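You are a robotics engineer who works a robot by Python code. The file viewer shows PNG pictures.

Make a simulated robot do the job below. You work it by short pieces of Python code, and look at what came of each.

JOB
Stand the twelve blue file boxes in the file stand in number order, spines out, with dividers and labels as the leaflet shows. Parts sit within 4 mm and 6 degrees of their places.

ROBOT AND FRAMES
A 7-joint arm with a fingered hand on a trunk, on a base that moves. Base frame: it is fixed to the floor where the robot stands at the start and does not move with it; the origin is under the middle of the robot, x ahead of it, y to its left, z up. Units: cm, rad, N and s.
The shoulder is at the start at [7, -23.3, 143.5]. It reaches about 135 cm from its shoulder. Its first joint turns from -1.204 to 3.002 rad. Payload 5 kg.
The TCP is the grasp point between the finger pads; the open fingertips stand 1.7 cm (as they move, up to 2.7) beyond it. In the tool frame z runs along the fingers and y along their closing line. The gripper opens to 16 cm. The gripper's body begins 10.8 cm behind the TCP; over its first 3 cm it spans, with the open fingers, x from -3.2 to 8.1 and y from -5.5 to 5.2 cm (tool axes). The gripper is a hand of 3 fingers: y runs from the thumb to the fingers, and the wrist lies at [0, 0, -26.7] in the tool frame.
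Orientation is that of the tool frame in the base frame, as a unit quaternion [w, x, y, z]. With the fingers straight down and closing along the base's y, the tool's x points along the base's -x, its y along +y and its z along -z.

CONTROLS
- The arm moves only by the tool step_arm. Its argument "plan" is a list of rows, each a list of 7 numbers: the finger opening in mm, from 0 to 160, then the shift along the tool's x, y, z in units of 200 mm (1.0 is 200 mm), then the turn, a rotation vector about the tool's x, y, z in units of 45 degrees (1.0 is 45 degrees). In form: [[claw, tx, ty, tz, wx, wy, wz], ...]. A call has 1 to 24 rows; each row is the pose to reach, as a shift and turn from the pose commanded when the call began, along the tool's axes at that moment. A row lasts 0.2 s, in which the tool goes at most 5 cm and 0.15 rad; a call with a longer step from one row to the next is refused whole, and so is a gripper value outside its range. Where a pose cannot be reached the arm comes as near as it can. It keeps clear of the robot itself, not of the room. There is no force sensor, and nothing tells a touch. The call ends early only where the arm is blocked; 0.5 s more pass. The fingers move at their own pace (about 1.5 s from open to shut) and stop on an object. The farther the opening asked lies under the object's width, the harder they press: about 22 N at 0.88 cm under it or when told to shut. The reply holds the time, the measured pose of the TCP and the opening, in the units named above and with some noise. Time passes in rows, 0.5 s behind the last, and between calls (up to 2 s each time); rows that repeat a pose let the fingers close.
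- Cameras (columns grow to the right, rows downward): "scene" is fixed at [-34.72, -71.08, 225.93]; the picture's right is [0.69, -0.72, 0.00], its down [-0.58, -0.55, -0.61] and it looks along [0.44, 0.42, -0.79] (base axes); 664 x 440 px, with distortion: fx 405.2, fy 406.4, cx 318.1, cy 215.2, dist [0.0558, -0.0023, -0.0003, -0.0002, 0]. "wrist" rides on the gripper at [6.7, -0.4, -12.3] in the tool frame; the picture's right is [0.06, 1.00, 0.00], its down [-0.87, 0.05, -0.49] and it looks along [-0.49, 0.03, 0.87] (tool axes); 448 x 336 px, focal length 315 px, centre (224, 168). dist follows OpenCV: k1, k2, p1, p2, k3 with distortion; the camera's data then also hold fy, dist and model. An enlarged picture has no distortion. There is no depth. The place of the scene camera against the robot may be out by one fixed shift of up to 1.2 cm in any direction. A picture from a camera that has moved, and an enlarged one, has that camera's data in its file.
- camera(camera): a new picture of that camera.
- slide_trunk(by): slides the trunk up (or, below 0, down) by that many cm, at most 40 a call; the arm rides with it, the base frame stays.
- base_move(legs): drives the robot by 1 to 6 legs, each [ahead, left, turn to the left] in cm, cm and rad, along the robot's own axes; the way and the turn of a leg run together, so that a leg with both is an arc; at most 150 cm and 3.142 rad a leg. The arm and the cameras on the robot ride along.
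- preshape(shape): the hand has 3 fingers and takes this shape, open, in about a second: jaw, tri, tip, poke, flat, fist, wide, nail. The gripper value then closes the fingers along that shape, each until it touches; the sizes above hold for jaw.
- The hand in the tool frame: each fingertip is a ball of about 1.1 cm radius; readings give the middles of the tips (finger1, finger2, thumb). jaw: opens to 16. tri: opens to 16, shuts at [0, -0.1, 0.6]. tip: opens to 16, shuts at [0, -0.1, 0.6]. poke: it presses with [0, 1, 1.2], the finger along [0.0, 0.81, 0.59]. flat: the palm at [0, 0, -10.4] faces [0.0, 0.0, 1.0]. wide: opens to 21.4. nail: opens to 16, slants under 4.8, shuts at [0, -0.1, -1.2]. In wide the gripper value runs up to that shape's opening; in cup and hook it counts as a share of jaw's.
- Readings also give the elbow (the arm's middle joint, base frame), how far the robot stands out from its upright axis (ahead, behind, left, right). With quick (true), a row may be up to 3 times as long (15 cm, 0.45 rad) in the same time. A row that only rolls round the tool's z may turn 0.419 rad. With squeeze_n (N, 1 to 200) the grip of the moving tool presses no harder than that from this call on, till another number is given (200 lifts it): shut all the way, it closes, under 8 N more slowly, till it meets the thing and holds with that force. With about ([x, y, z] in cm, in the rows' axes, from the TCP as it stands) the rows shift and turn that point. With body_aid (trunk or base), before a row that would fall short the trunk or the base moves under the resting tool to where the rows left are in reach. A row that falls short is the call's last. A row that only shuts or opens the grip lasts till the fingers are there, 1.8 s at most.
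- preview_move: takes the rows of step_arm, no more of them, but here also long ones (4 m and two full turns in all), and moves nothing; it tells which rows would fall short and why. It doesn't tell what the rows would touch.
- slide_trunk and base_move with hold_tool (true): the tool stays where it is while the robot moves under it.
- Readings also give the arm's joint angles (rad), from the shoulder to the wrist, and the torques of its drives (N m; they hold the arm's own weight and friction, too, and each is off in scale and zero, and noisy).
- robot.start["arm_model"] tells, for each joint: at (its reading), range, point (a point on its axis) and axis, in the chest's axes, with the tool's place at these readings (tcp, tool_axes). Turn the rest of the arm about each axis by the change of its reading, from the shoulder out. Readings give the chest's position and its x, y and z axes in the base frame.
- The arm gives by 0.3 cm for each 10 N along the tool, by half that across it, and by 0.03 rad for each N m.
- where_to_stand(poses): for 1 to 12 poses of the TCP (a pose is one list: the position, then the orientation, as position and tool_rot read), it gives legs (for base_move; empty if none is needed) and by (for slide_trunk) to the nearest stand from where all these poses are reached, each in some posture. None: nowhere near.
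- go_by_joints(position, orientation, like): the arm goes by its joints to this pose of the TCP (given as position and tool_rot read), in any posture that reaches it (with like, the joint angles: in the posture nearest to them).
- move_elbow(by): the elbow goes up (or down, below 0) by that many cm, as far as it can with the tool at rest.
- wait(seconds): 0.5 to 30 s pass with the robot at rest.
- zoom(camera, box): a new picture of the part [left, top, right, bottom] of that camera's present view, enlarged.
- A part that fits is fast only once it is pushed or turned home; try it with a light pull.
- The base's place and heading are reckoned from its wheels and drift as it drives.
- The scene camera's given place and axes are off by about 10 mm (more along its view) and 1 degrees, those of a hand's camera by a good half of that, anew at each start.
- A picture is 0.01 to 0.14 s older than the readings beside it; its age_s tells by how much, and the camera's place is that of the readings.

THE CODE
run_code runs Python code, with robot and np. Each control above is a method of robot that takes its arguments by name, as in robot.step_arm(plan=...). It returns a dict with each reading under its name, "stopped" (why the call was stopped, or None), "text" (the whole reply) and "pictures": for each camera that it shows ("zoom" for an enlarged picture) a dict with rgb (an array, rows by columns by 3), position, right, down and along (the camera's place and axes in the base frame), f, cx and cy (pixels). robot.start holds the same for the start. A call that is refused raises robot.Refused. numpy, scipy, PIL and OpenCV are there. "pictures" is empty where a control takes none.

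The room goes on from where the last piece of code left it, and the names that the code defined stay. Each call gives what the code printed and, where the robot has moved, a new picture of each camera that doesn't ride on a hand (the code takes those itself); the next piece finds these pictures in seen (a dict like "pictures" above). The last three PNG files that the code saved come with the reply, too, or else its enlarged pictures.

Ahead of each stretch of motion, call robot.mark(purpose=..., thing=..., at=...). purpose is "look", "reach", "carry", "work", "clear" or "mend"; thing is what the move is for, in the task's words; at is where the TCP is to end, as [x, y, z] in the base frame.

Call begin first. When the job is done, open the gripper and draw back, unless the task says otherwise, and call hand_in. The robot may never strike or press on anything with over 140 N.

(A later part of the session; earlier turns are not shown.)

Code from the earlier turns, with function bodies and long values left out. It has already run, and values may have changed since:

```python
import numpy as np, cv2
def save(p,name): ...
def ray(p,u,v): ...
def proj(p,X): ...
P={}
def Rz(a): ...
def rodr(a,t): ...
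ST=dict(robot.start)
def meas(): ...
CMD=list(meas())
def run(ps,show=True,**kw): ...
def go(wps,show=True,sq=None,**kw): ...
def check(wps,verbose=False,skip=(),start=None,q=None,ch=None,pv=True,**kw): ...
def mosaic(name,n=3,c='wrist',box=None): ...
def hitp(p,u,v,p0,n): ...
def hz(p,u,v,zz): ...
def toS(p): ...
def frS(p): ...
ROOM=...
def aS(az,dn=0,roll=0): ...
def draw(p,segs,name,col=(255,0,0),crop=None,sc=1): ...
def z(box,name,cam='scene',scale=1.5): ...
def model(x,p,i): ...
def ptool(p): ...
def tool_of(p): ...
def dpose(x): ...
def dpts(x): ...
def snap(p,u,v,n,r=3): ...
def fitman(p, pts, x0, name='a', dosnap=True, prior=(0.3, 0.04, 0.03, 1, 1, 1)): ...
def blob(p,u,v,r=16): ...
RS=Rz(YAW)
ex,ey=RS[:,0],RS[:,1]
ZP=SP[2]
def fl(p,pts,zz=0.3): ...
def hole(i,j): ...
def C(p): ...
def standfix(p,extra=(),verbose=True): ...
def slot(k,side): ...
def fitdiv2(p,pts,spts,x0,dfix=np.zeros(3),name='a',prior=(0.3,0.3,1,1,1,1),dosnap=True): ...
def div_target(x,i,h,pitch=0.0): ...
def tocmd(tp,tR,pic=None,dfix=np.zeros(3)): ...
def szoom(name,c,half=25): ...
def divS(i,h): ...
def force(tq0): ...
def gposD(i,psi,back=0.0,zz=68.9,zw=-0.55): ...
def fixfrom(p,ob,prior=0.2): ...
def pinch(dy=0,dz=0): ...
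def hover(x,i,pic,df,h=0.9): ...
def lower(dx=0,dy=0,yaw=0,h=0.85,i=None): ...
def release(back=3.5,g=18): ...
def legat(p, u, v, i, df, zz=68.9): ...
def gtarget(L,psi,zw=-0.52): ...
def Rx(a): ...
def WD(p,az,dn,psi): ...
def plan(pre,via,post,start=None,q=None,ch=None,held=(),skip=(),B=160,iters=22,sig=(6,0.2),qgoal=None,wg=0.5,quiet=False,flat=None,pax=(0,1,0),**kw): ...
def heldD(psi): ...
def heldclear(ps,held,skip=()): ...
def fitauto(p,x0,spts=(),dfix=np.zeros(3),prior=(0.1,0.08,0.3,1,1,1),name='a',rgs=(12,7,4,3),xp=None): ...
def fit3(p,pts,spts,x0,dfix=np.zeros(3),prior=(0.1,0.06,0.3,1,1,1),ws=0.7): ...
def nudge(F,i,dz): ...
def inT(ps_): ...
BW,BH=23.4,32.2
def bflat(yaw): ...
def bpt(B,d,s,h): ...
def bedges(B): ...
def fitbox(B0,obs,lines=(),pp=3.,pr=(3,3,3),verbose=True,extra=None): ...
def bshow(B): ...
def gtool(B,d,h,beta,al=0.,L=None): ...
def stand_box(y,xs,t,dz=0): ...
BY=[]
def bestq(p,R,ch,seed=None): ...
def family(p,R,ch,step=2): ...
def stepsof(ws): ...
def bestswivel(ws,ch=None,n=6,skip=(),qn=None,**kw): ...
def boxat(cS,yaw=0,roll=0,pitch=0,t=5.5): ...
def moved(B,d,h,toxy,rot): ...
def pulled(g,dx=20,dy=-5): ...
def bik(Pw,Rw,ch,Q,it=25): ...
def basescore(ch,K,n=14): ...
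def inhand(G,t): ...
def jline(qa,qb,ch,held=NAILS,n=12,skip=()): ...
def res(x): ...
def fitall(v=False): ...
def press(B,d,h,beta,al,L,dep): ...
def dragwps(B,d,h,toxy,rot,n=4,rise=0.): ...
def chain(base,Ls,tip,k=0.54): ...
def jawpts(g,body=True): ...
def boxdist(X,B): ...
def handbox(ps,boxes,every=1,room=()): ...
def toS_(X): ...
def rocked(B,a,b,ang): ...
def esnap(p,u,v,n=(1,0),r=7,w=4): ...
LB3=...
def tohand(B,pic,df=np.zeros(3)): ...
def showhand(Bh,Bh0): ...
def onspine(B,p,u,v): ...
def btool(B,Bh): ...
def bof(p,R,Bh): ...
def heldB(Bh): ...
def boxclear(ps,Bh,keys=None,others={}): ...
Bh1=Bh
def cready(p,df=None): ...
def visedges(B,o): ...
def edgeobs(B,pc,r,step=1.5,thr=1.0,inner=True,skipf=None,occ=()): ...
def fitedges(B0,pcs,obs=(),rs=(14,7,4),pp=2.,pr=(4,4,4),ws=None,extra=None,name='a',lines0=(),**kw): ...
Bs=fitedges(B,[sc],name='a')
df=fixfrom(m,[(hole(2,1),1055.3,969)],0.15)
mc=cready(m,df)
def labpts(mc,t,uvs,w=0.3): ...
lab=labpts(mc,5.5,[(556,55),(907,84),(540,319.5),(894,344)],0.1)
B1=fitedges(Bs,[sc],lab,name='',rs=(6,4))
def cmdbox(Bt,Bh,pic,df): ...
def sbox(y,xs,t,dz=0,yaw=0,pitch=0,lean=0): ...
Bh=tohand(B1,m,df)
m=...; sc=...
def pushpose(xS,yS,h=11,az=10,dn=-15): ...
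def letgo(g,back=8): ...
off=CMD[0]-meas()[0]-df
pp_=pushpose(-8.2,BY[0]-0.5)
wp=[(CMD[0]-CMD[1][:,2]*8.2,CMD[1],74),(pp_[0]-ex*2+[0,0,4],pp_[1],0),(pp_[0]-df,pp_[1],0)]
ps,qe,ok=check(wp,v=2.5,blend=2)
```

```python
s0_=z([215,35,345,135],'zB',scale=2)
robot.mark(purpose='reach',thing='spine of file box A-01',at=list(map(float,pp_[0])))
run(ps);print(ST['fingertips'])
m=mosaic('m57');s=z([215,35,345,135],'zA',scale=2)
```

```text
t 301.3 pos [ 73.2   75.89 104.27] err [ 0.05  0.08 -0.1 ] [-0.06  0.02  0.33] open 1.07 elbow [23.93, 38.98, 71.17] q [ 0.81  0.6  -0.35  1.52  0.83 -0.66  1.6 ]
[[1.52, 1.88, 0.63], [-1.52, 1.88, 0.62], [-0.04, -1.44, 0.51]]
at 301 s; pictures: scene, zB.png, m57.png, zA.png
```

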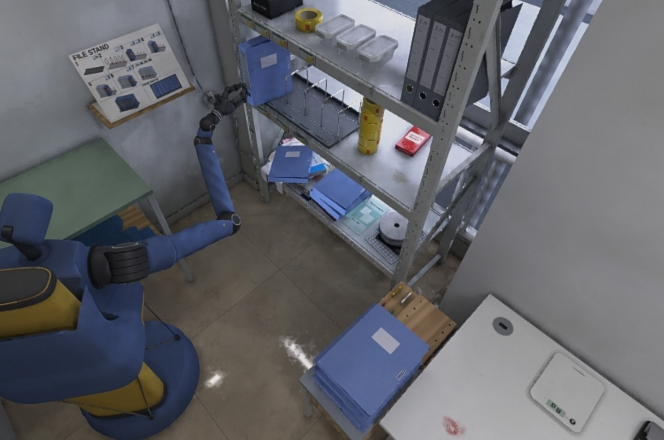

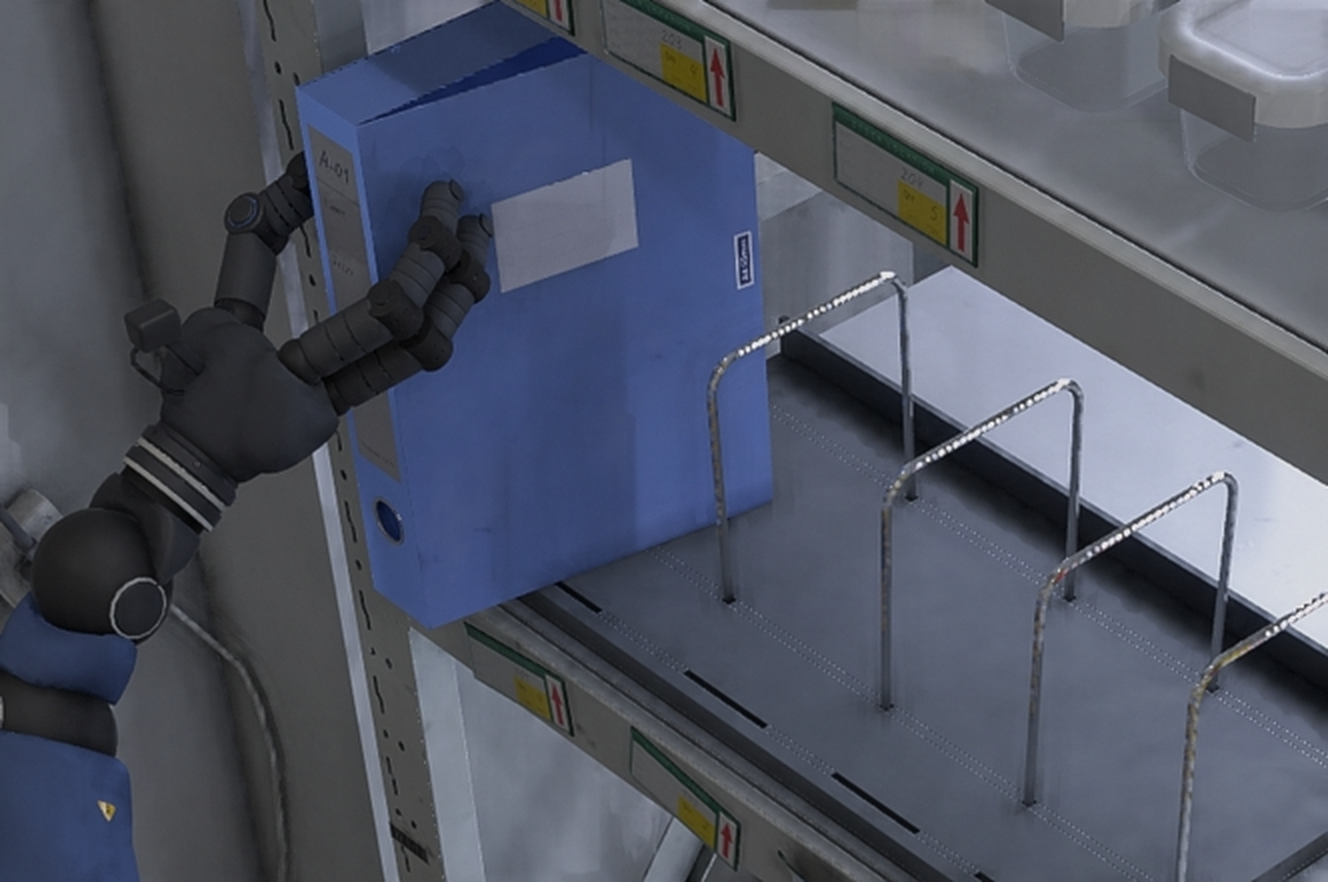

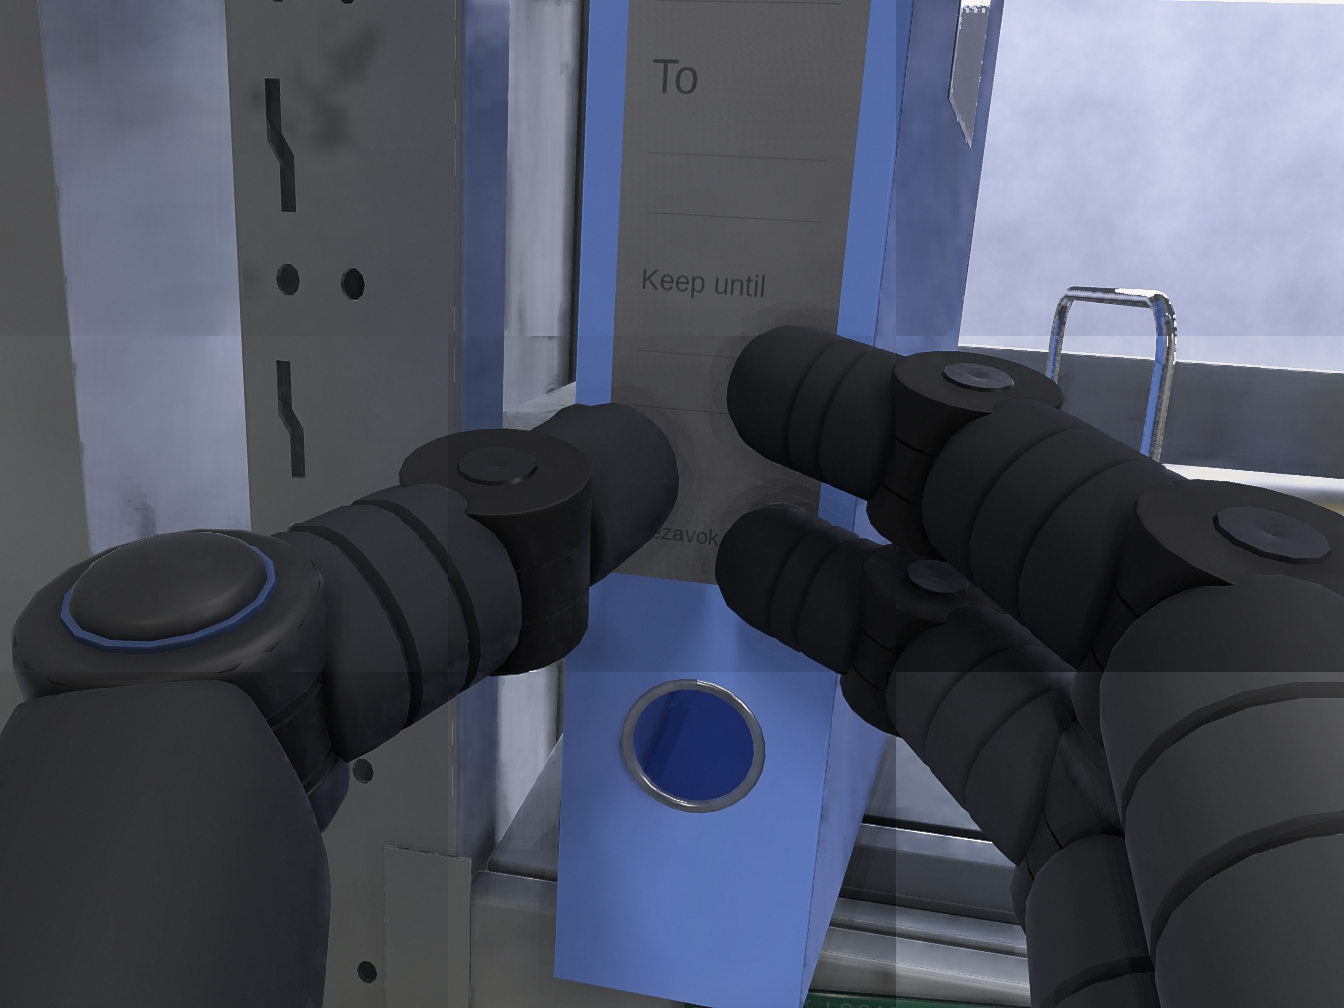

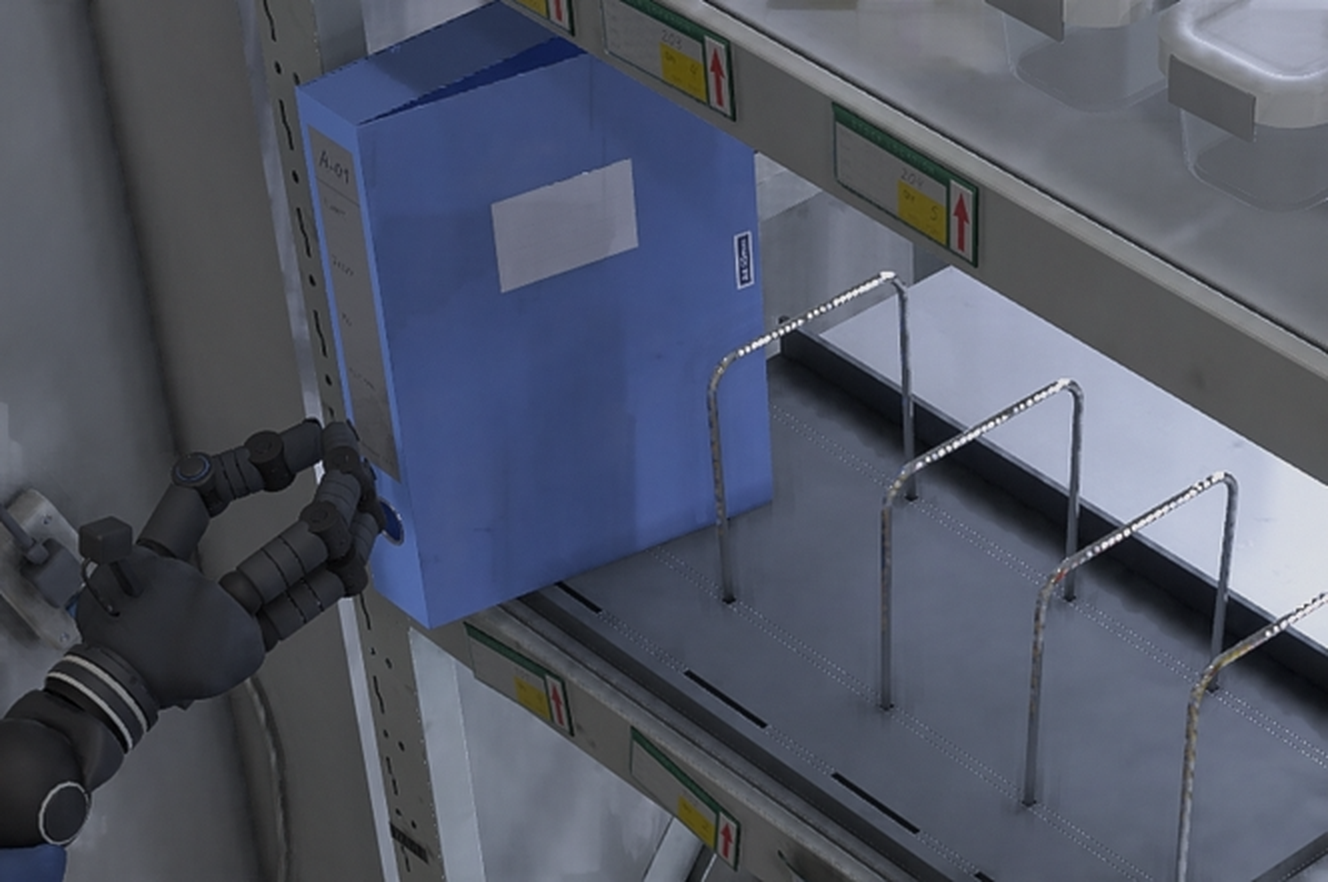

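```python
m=P['m57'];s=P['zA'];sc=cready(s)
def onplate(B):R=RS.T@B[1];return [(B[0][2]-ZP)/0.02,R[2,0]/0.001,R[2,1]/0.001]
nolid=lambda a,b:(a[1]<0 and b[1]<0 and (a[0]>0 or b[0]>0)) or (a[0]>0 and b[0]>0)
Bs=fitedges(sbox(BY[0],-6.5,5.5),[sc],extra=onplate,skipf=nolid,rs=(8,4))
X=hz(sc,773,499,ZP);print('lid corner',toS(X),np.degrees(np.arctan2(*toS(X)[1::-1]-toS(bpt(Bs,0,-1,0))[1::-1])))
mc=cready(m)
Bw=fitedges(Bs,[mc],[(mc,(0,1,0),554.5,977,0.3)],extra=lambda B:onplate(B)[1:],name='b',step=0.7,skipf=nolid,pr=(0.3,0.3,0.5))
print([onspine(Bw,m,*uv) for uv in[(693.5,746),(600,573),(628,1),(872,3)]]);print(ST['fingertips'])
```

```text
edges 50 within 2px 47 pts [-0. -0.  0.] sd [0.1  0.15 0.02] [0.06 0.06 0.86]
  upright: spine foot [-7.18 51.83 91.97] back foot [16.47 51.39 91.97] yaw -1.07 nose-down 0.00 lean-left -0.00
lid corner [26.84 45.48 91.97] -6.048316959971802
edges 24 within 2px 19 pts [-0.7  0.   0.1 -0.4] sd [0.14 0.04 0.13] [0.05 0.06 0.49]
  upright: spine foot [-8.66 51.76 93.83] back foot [14.99 51.32 93.84] yaw -1.07 nose-down -0.01 lean-left 0.02
[array([0.43, 5.59]), array([2.37, 8.71]), array([ 2.42, 18.04]), array([-1.29, 18.12])]
[[1.52, 1.88, 0.63], [-1.52, 1.88, 0.62], [-0.04, -1.44, 0.51]]
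at 301 s; pictures: a.png, b.png
```

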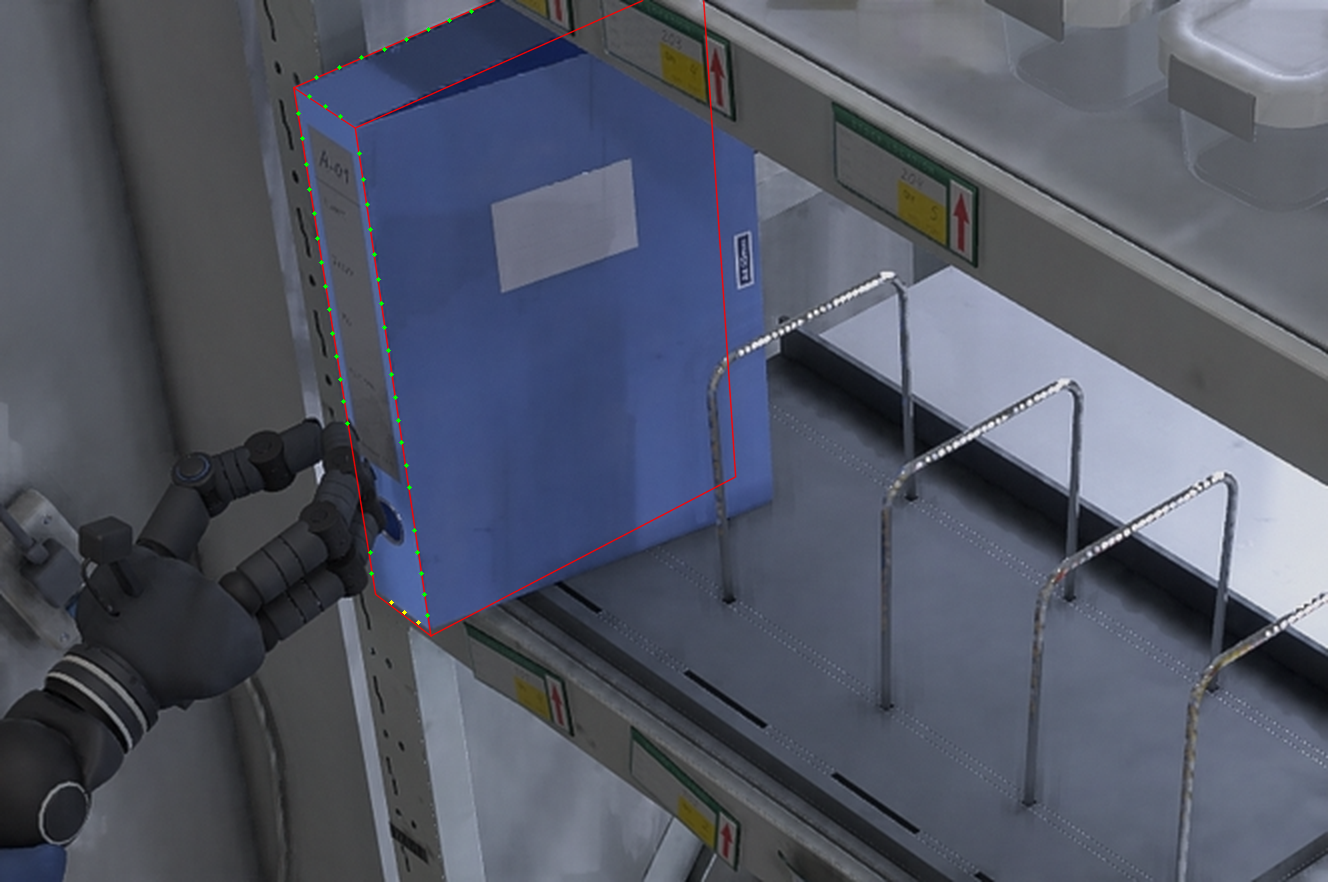

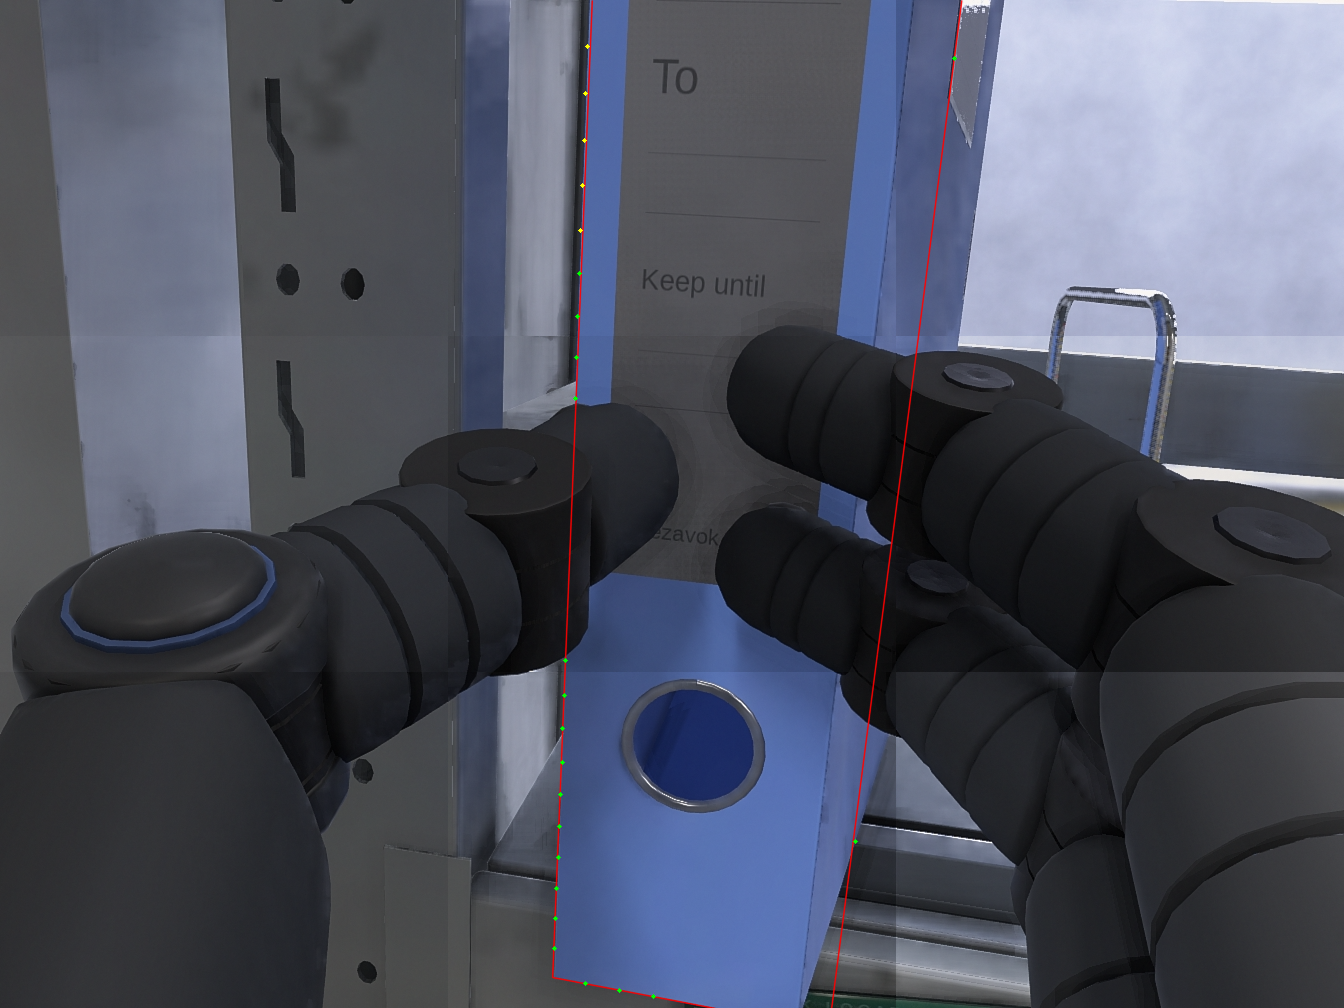

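```python
print(toS(hz(s,773,499,ZP)))
def onspine(B,p,u,v):
    o,d=ray(p if p.get('ready') else C(p),u,v);n=B[1][:,0];X=o+d*((B[0]-o)@n)/(d@n);return (B[1].T@(X-B[0]))[1:].round(2)
s_=P['sc0'];print('leg foot',toS(hz(s_,382,560,0)),'top corner',[toS(hz(s_,304,382,zz)).round(1) for zz in(70,75,80)])
for BH in(32.2,32.0,31.8):
    print(BH);Bs=fitedges(sbox(BY[0],-6.5,5.5),[sc],extra=onplate,skipf=nolid,rs=(8,4),name='')
```

```text
[16.54 45.22 91.97]
leg foot [-75.87  43.66   0.  ] top corner [array([-71.3,  55.6,  70. ]), array([-72.4,  50.5,  75. ]), array([-73.5,  45.4,  80. ])]
32.2
edges 50 within 2px 47 pts [-0. -0.  0.] sd [0.1  0.15 0.02] [0.06 0.06 0.86]
  upright: spine foot [-7.18 51.83 91.97] back foot [16.47 51.39 91.97] yaw -1.07 nose-down 0.00 lean-left -0.00
32.0
edges 50 within 2px 49 pts [-0. -0.  0.] sd [0.08 0.14 0.02] [0.06 0.06 0.85]
  upright: spine foot [-6.98 52.14 91.97] back foot [16.67 51.72 91.97] yaw -1.02 nose-down 0.00 lean-left -0.00
31.8
edges 50 within 2px 49 pts [ 0.  -0.1  0. ] sd [0.09 0.15 0.02] [0.06 0.06 0.85]
  upright: spine foot [-6.85 52.36 91.97] back foot [16.8  52.07 91.97] yaw -0.69 nose-down 0.01 lean-left -0.00
at 301 s; pictures: none, as the robot has not moved
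```

```python
BH=32.0;ROOM['green']=([-200,42.5,0],[-72.5,110,82])
e2=[esnap(m,u,v,(1,0.08),4) for u,v in[(897,100),(884,250),(826,730),(806,960)]];e1=[esnap(m,u,v,(1,0.03),5) for u,v in[(588,30),(579,330),(563,730),(556,950)]];e3=[esnap(m,u,v,(-0.15,1),5) for u,v in[(580,981),(660,993)]];print(np.round(e2,1),np.round(e1,1),np.round(e3,1))
L=[(m,(0,1,0),(0,1,BH),*e) for e in e1]+[(m,(0,-1,0),(0,-1,BH),*e) for e in e2]+[(m,(0,1,0),(0,-1,0),*e) for e in e3]
Bw=fitbox(sbox(52.15,-7,5.5),[],L,pp=1,pr=(0.3,0.3,2))
print([onspine(Bw,m,*uv) for uv in[(693.5,746),(600,573),(628,1),(872,3)]])
print([onspine(B1,cready(P['m55'],df),*uv) for uv in[(556,55),(907,84),(540,319.5),(894,344)]])
s2=szoom('zB',frS([-3,51,97]),20);s3=szoom('zC',frS([-3,52,122]),20)
Bs=fitedges(Bs,[cready(s2),cready(s3)],extra=onplate,skipf=nolid,rs=(14,6),name='ab',step=0.7)
```

```text
[[895.5  99.9]
 [883.8 250. ]
 [829.  730.2]
 [803.5 959.8]] [[588.2  30. ]
 [577.3 329.9]
 [561.5 730. ]
 [554.5 950. ]] [[579.9 982. ]
 [659.4 997. ]]
res [ 0.6  0.4 -1.  -0.1 -2.6  1.8  0.5  0.4 -0.2  0.2] sd [0.08 0.02 0.07] [0.07 0.24 1.28]
  upright: spine foot [-6.56 52.26 91.96] back foot [17.09 51.93 91.84] yaw -0.80 nose-down 0.30 lean-left 0.36
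[array([-0.05,  6.24]), array([2.09, 9.76]), array([ 2.04, 20.26]), array([-2.14, 20.3 ])]
[array([ 2.23, 30.43]), array([-1.8 , 30.47]), array([ 2.19, 27.41]), array([-1.83, 27.45])]
edges 77 within 2px 68 pts [-0.1 -0.1  0.3] sd [0.04 0.06 0.02] [0.06 0.05 0.29]
  upright: spine foot [-6.94 52.12 91.97] back foot [16.71 51.53 91.97] yaw -1.44 nose-down 0.00 lean-left -0.02
at 301 s; pictures: zC.png, a.png, b.png
```

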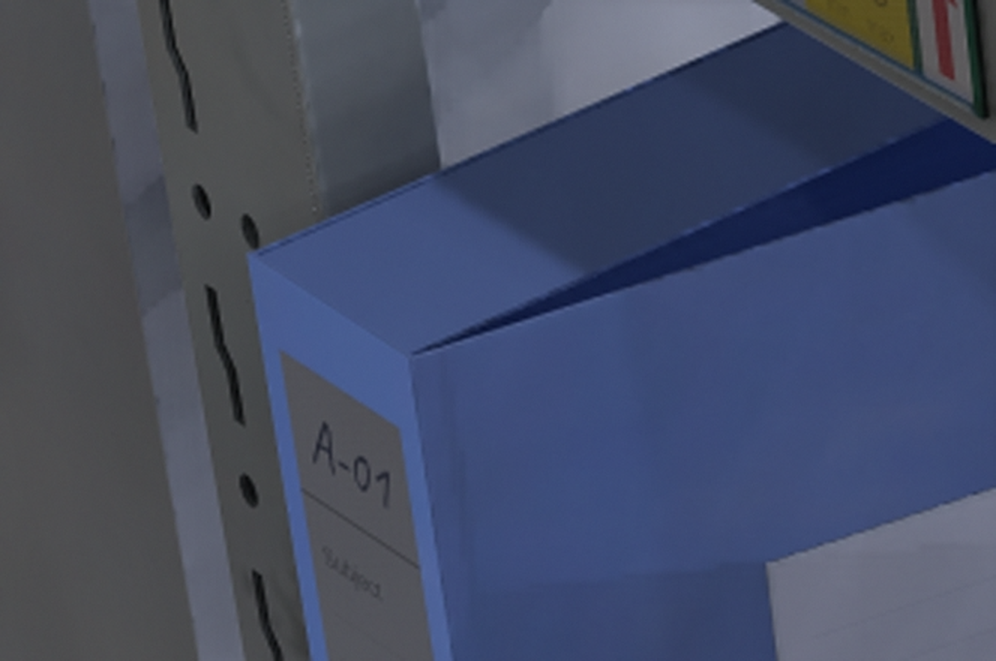

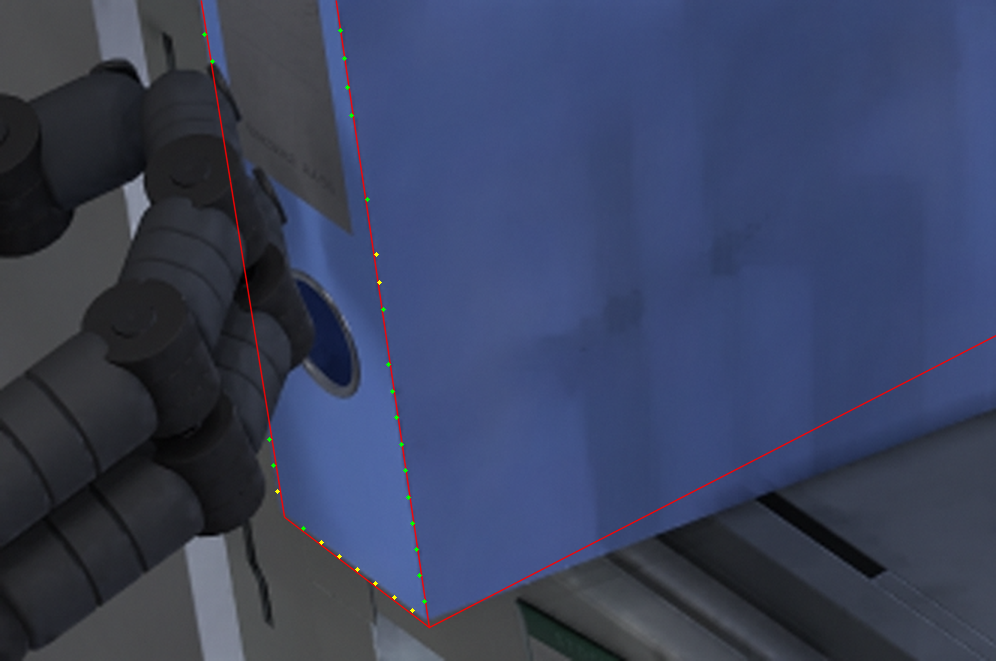

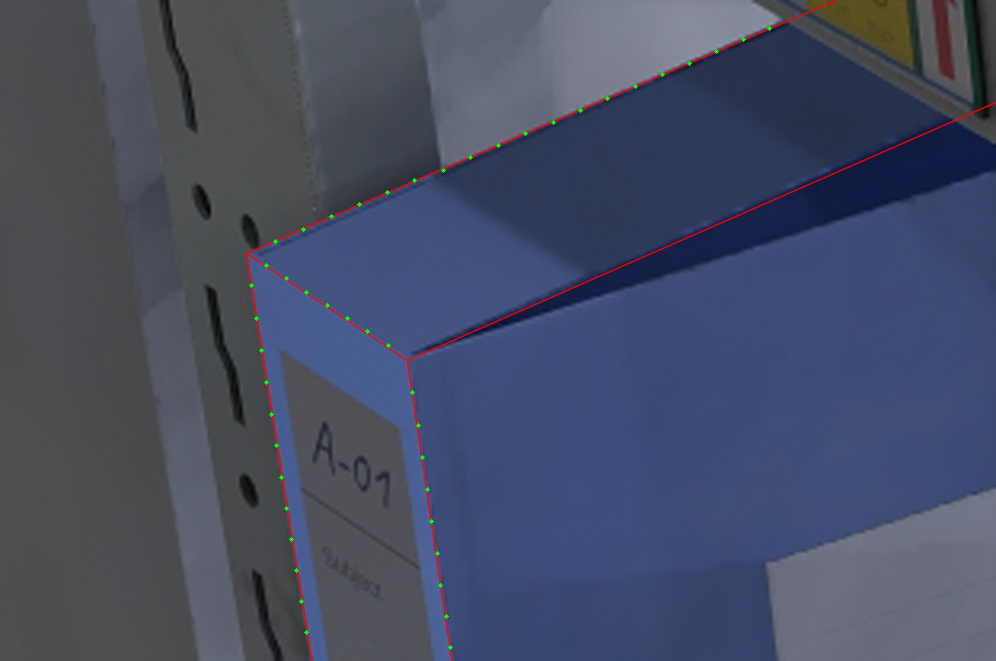

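```python
def pushto(xS,yS,pic,h=11,az=10,dn=-15):return tocmd(*pushpose(xS,yS,h,az,dn),pic)
robot.mark(purpose='work',thing='push file box A-01 home',at=list(map(float,pushpose(3.9,51.3)[0])))
go([pushto(-6.9,51.3,m),pushto(-1.6,51.3,m)],v=1.2,blend=0.5);print(ST['fingertips'])
m=mosaic('m58');s2=szoom('zB',frS([8,49,97]),28);s3=szoom('zC',frS([0,52,122]),20)
Bs=fitedges(sbox(52.2,-1.8,5.5,yaw=-0.8),[cready(s2),cready(s3)],extra=onplate,skipf=nolid,rs=(20,10,5),name='ab',step=0.7)
```

```text
t 303.4 pos [ 79.93  74.99 104.15] err [ 0.08 -0.17  0.03] [-0.01 -0.14  0.  ] open 0.0 elbow [25.02, 39.73, 73.01] q [ 0.87  0.6  -0.32  1.36  0.72 -0.59  1.7 ]
[[1.5, 0.62, 0.51], [-1.59, 0.57, 0.56], [-0.05, -0.29, 0.31]]
edges 85 within 2px 71 pts [-0.  -0.3  0.3] sd [0.04 0.06 0.02] [0.06 0.05 0.35]
  upright: spine foot [-2.07 52.2  91.97] back foot [21.55 51.04 91.97] yaw -2.81 nose-down 0.02 lean-left -0.02
at 303 s; pictures: scene, zC.png, a.png, b.png
```

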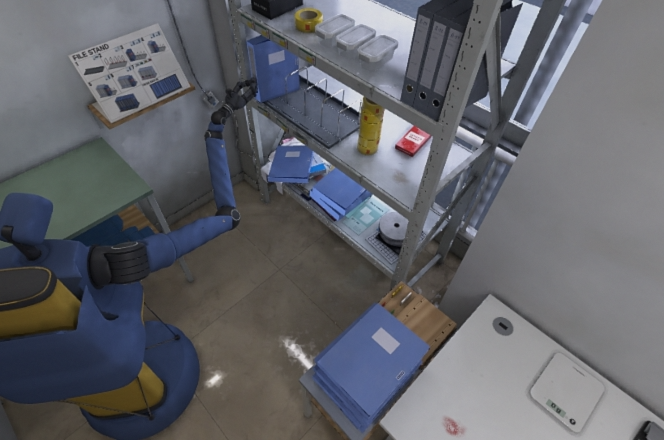

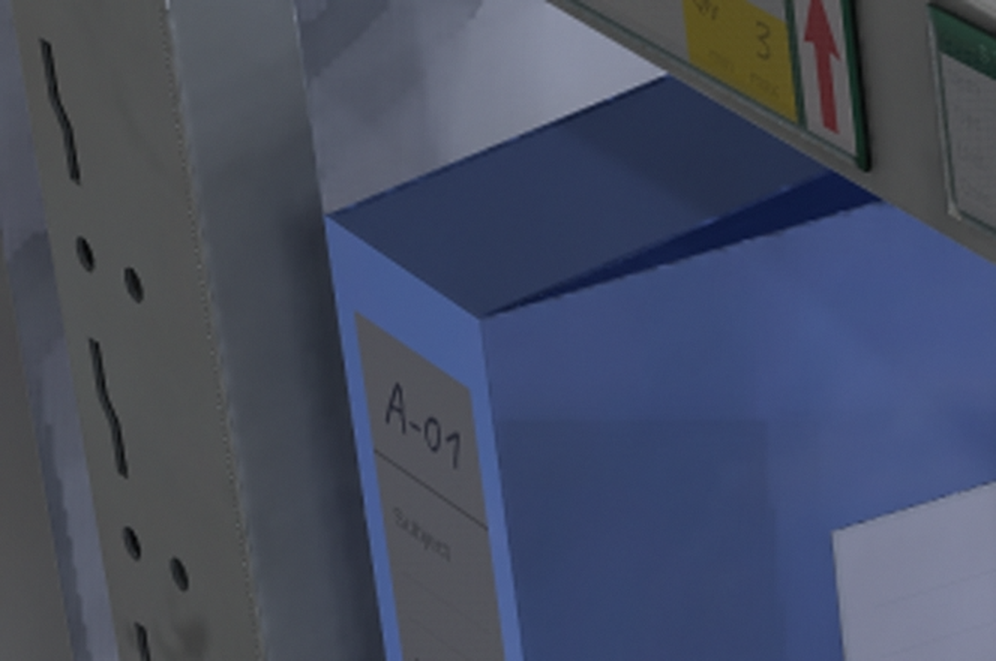

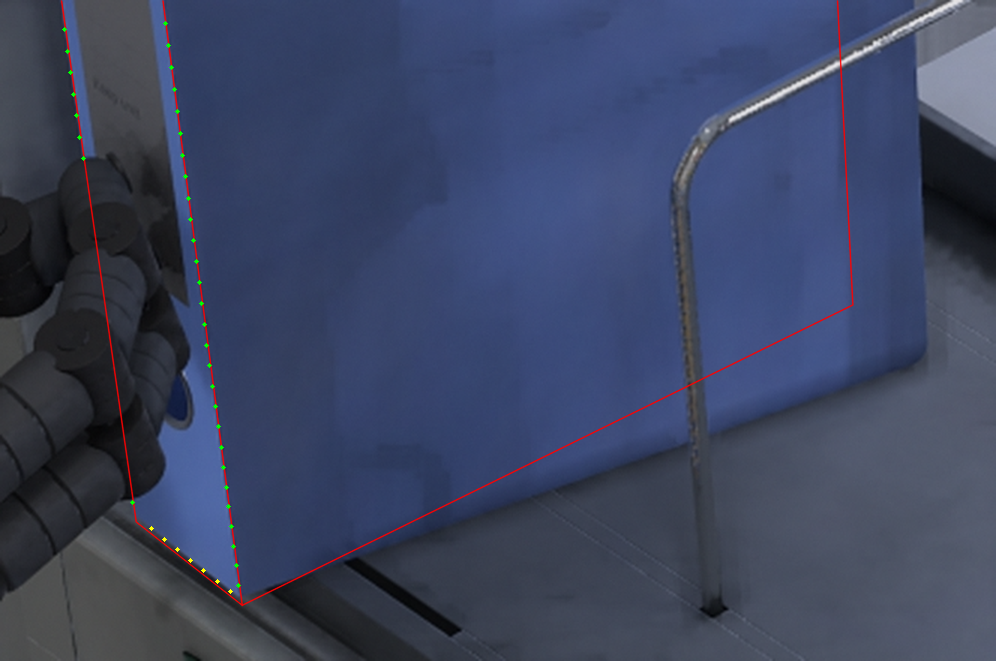

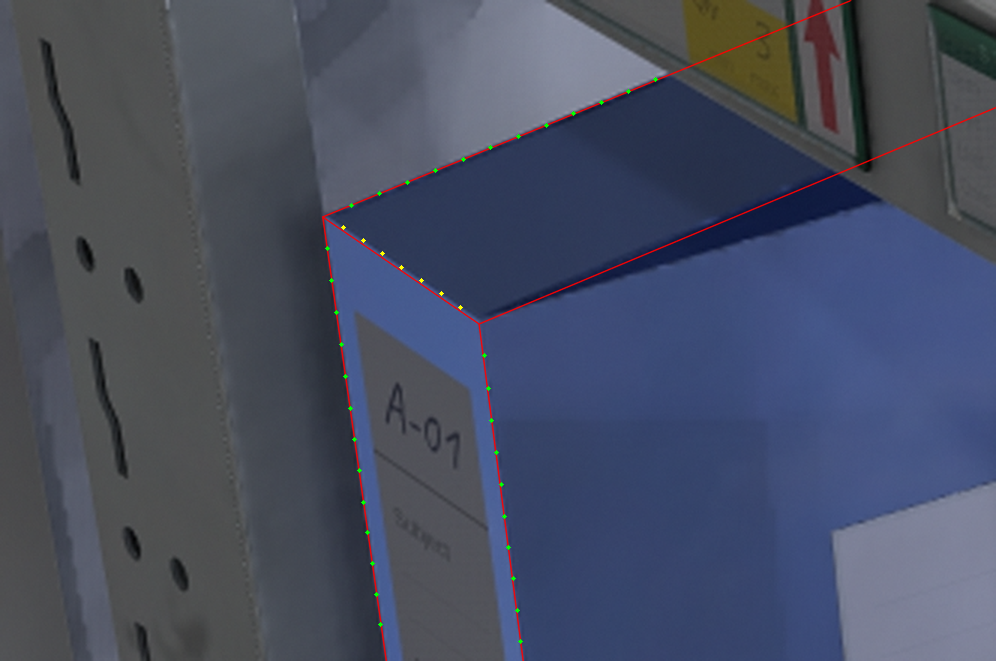

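```python
def footdir(p,a,b):
    A,B_=toS(hz(p,*a,ZP)),toS(hz(p,*b,ZP));print(A,B_,'dir %.2f'%np.degrees(np.arctan2(*(B_-A)[1::-1])))
s=P['zA'];footdir(s,esnap(s,470,613,(0.35,0.94),4),esnap(s,755,506,(0.35,0.94),4))
footdir(s2,esnap(s2,300,578,(0.33,0.94),6),esnap(s2,890,377,(0.33,0.94),6))
print(toS(hz(s2,242,598,ZP)),toS(hz(s2,136,518,ZP)),toS(hz(s2,929,364,ZP)))
save(P['m58'],'a.png')
```

```text
[-4.21 49.06 91.97] [15.25 45.42 91.97] dir -10.59
[-0.07 49.33 91.97] [19.78 44.75 91.97] dir -12.98
[-2.   49.69 91.97] [-1.83 55.06 91.97] [21.01 44.23 91.97]
at 303 s; pictures: a.png
```

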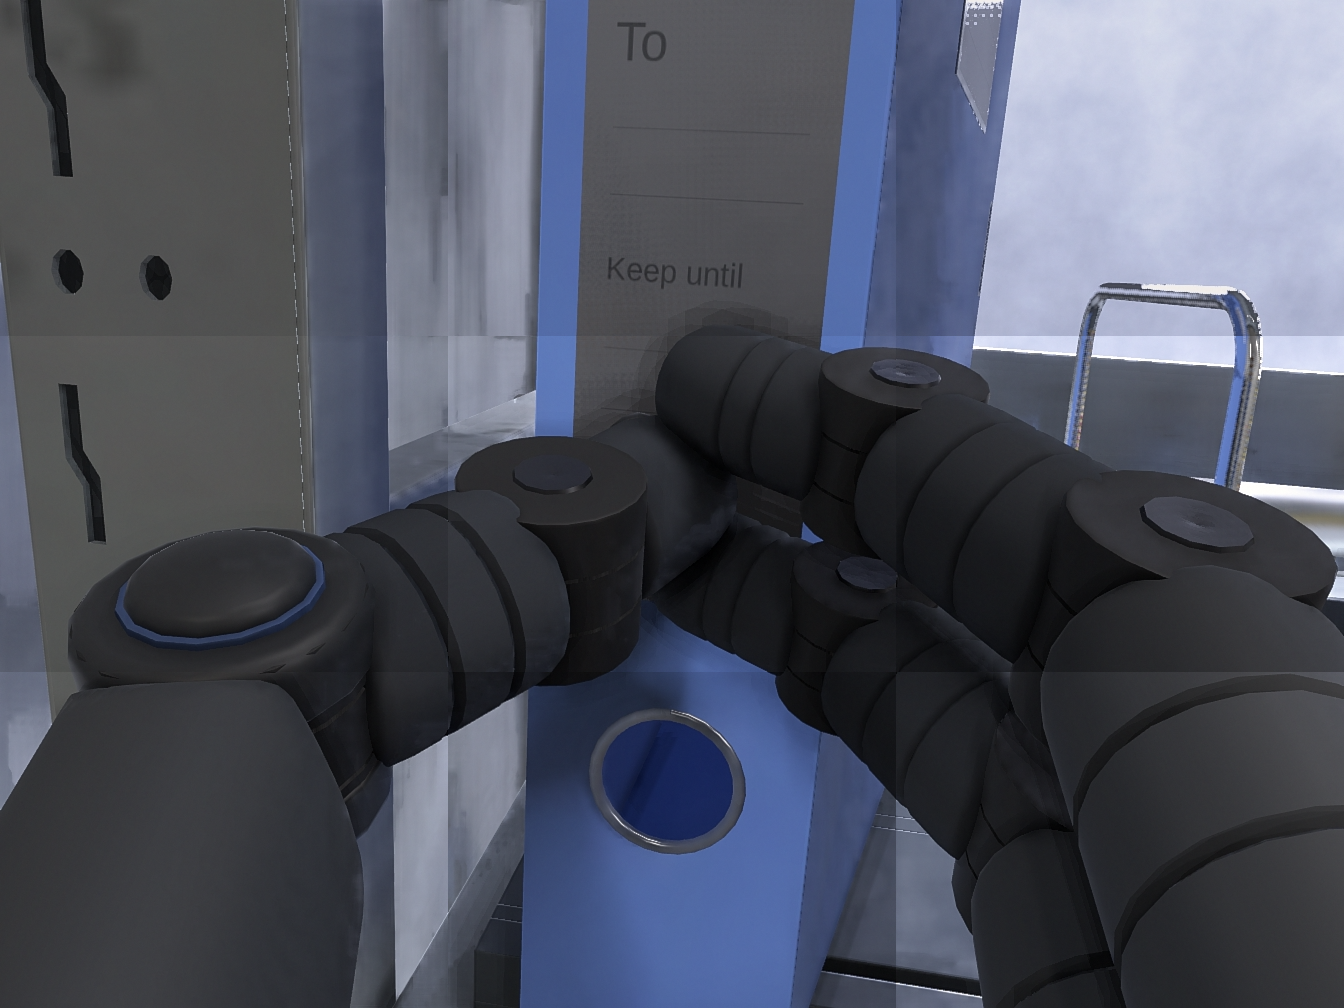

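```python
m=P['m58']
a_=pushto(-1.95,51.3,m);b_=pushto(4.25,51.1,m)
go([a_+(16,)],v=0.3,show=False);go([b_+(16,)],v=1.1);print(ST['fingertips'])
m=mosaic('m59');s2=szoom('zB',frS([14,48,97]),30)
footdir(s2,(400,500),(800,400))
draw(s2,[[frS([x_,y_,ZP]) for x_,y_ in[(3.85,49.47),(3.85,54.97),(27.5,54.97),(27.5,49.47),(3.85,49.47)]],[frS([27.5,y_,ZP]) for y_ in(30,57)]],'a')
```

```text
t 311.3 pos [ 85.22  74.55 104.39] err [-0.32 -0.06  0.11] [-0.1   0.09  0.11] open 1.67 elbow [26.34, 41.22, 75.21] q [ 0.93  0.61 -0.3   1.22  0.62 -0.51  1.78]
[[1.45, 1.78, 0.56], [-1.58, 1.62, 0.5], [-0.01, -1.93, 0.35]]
[ 9.99 48.85 91.97] [23.34 43.86 91.97] dir -20.50
at 311 s; pictures: scene, m59.png, zB.png, a.png
```

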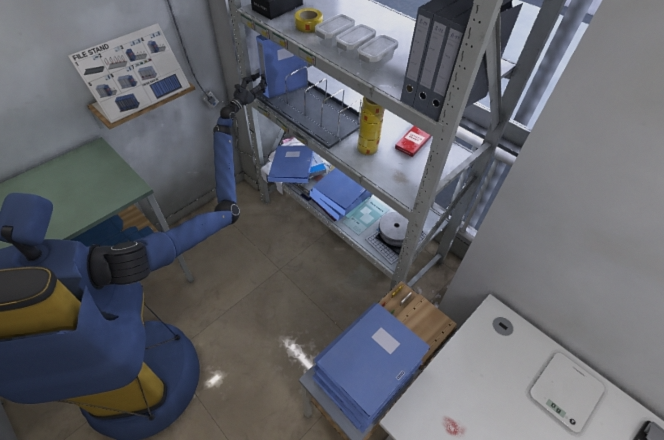

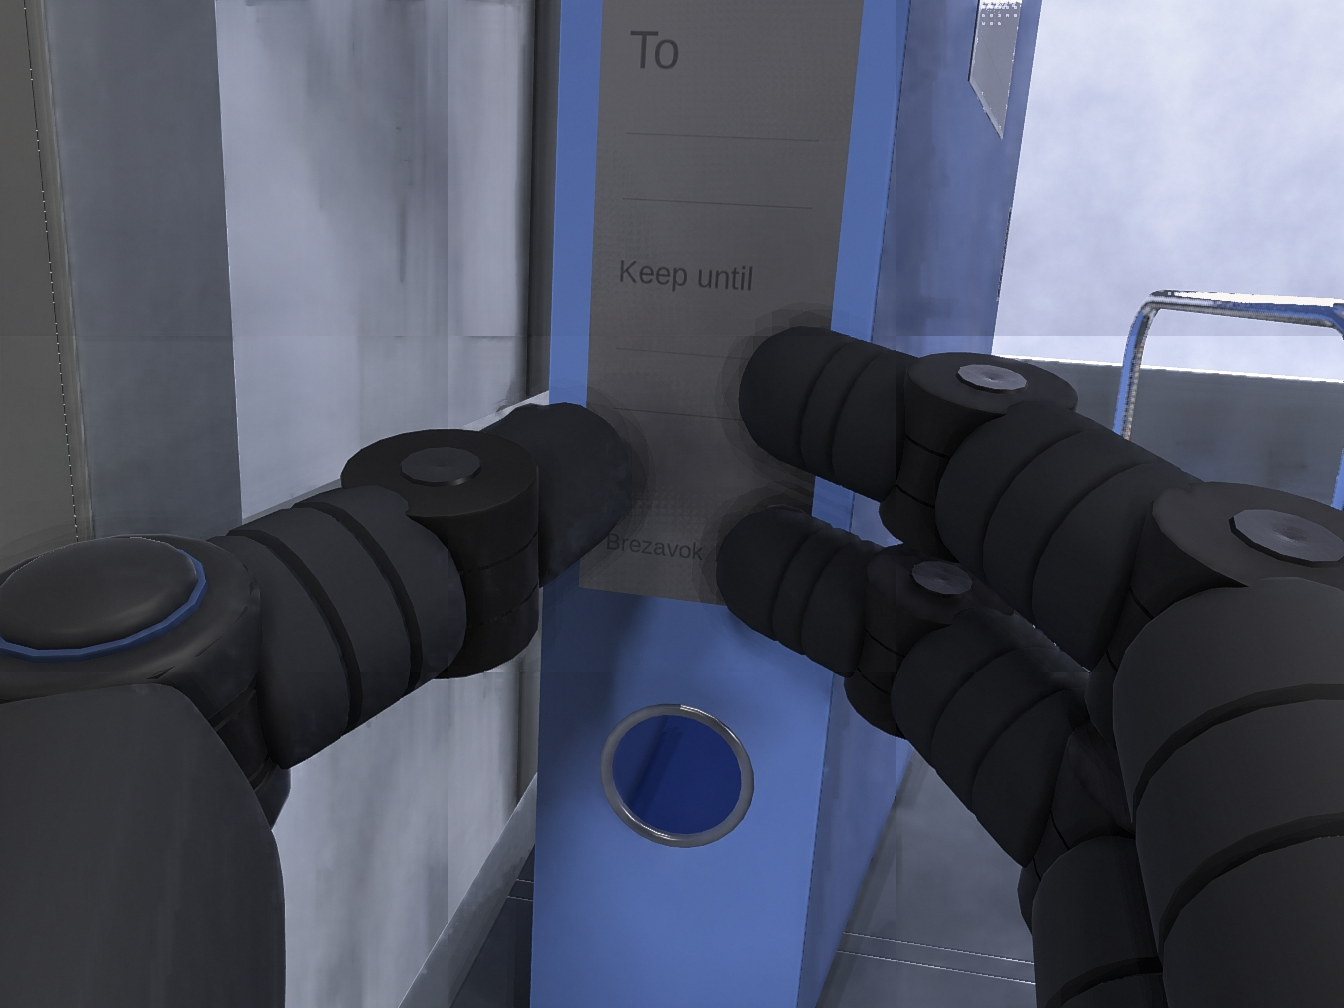

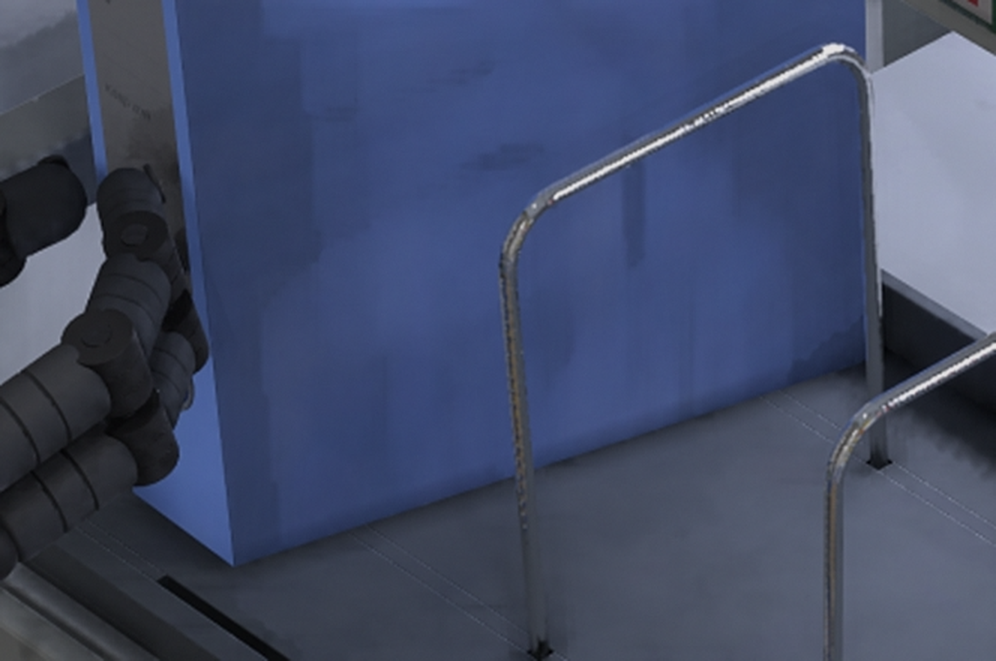

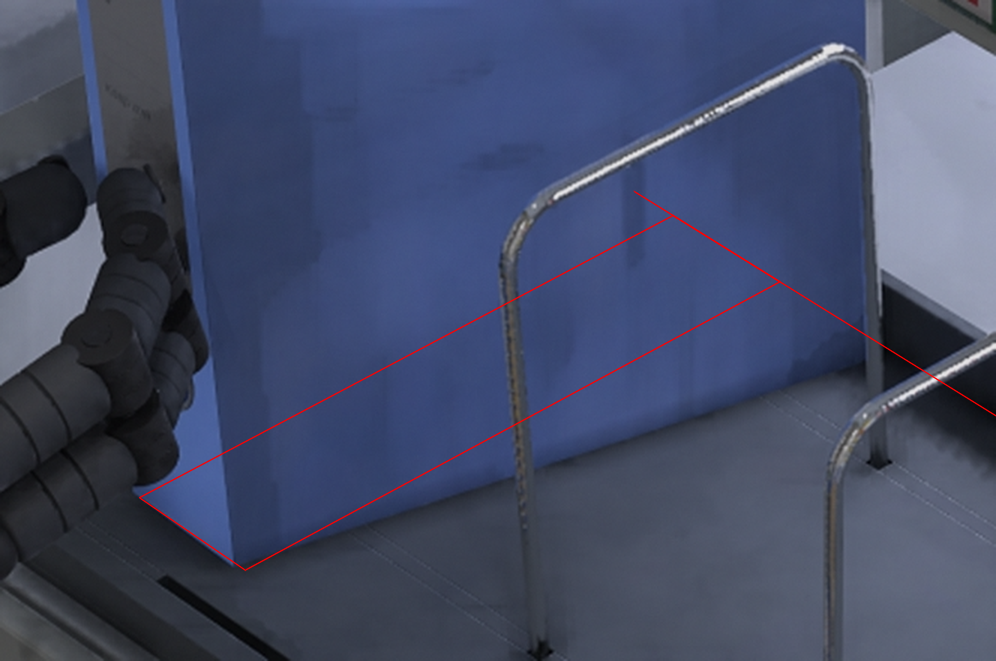

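```python
footdir(s2,esnap(s2,300,546,(0.33,0.94),6),esnap(s2,830,372,(0.33,0.94),6));print(toS(hz(s2,234,566,ZP)),toS(hz(s2,134,492,ZP)))
s=z([250,125,350,191],'zA');sc=cready(s)
LB4=fitedges(LB3,[sc],rs=(20,10,5),pp=0.4,skipf=lambda a,b:(a[1]<0 and b[1]<0 and (a[0]>0 or b[0]>0)))
```

```text
[ 6.01 49.26 91.97] [25.15 44.32 91.97] dir -14.48
[ 3.71 49.85 91.97] [ 3.91 55.29 91.97]
edges 60 within 2px 51 pts [] sd [0.17 0.21 0.28] [0.92 2.13 0.57]
  flat: spine corner (cover) [-12.32  37.64  51.53] open corner [ 3.   19.67 52.71] centre [ 7.38 38.68 48.43] yaw 40.1 rise d/h 2.9 -7.0
at 311 s; pictures: zA.png, a.png
```

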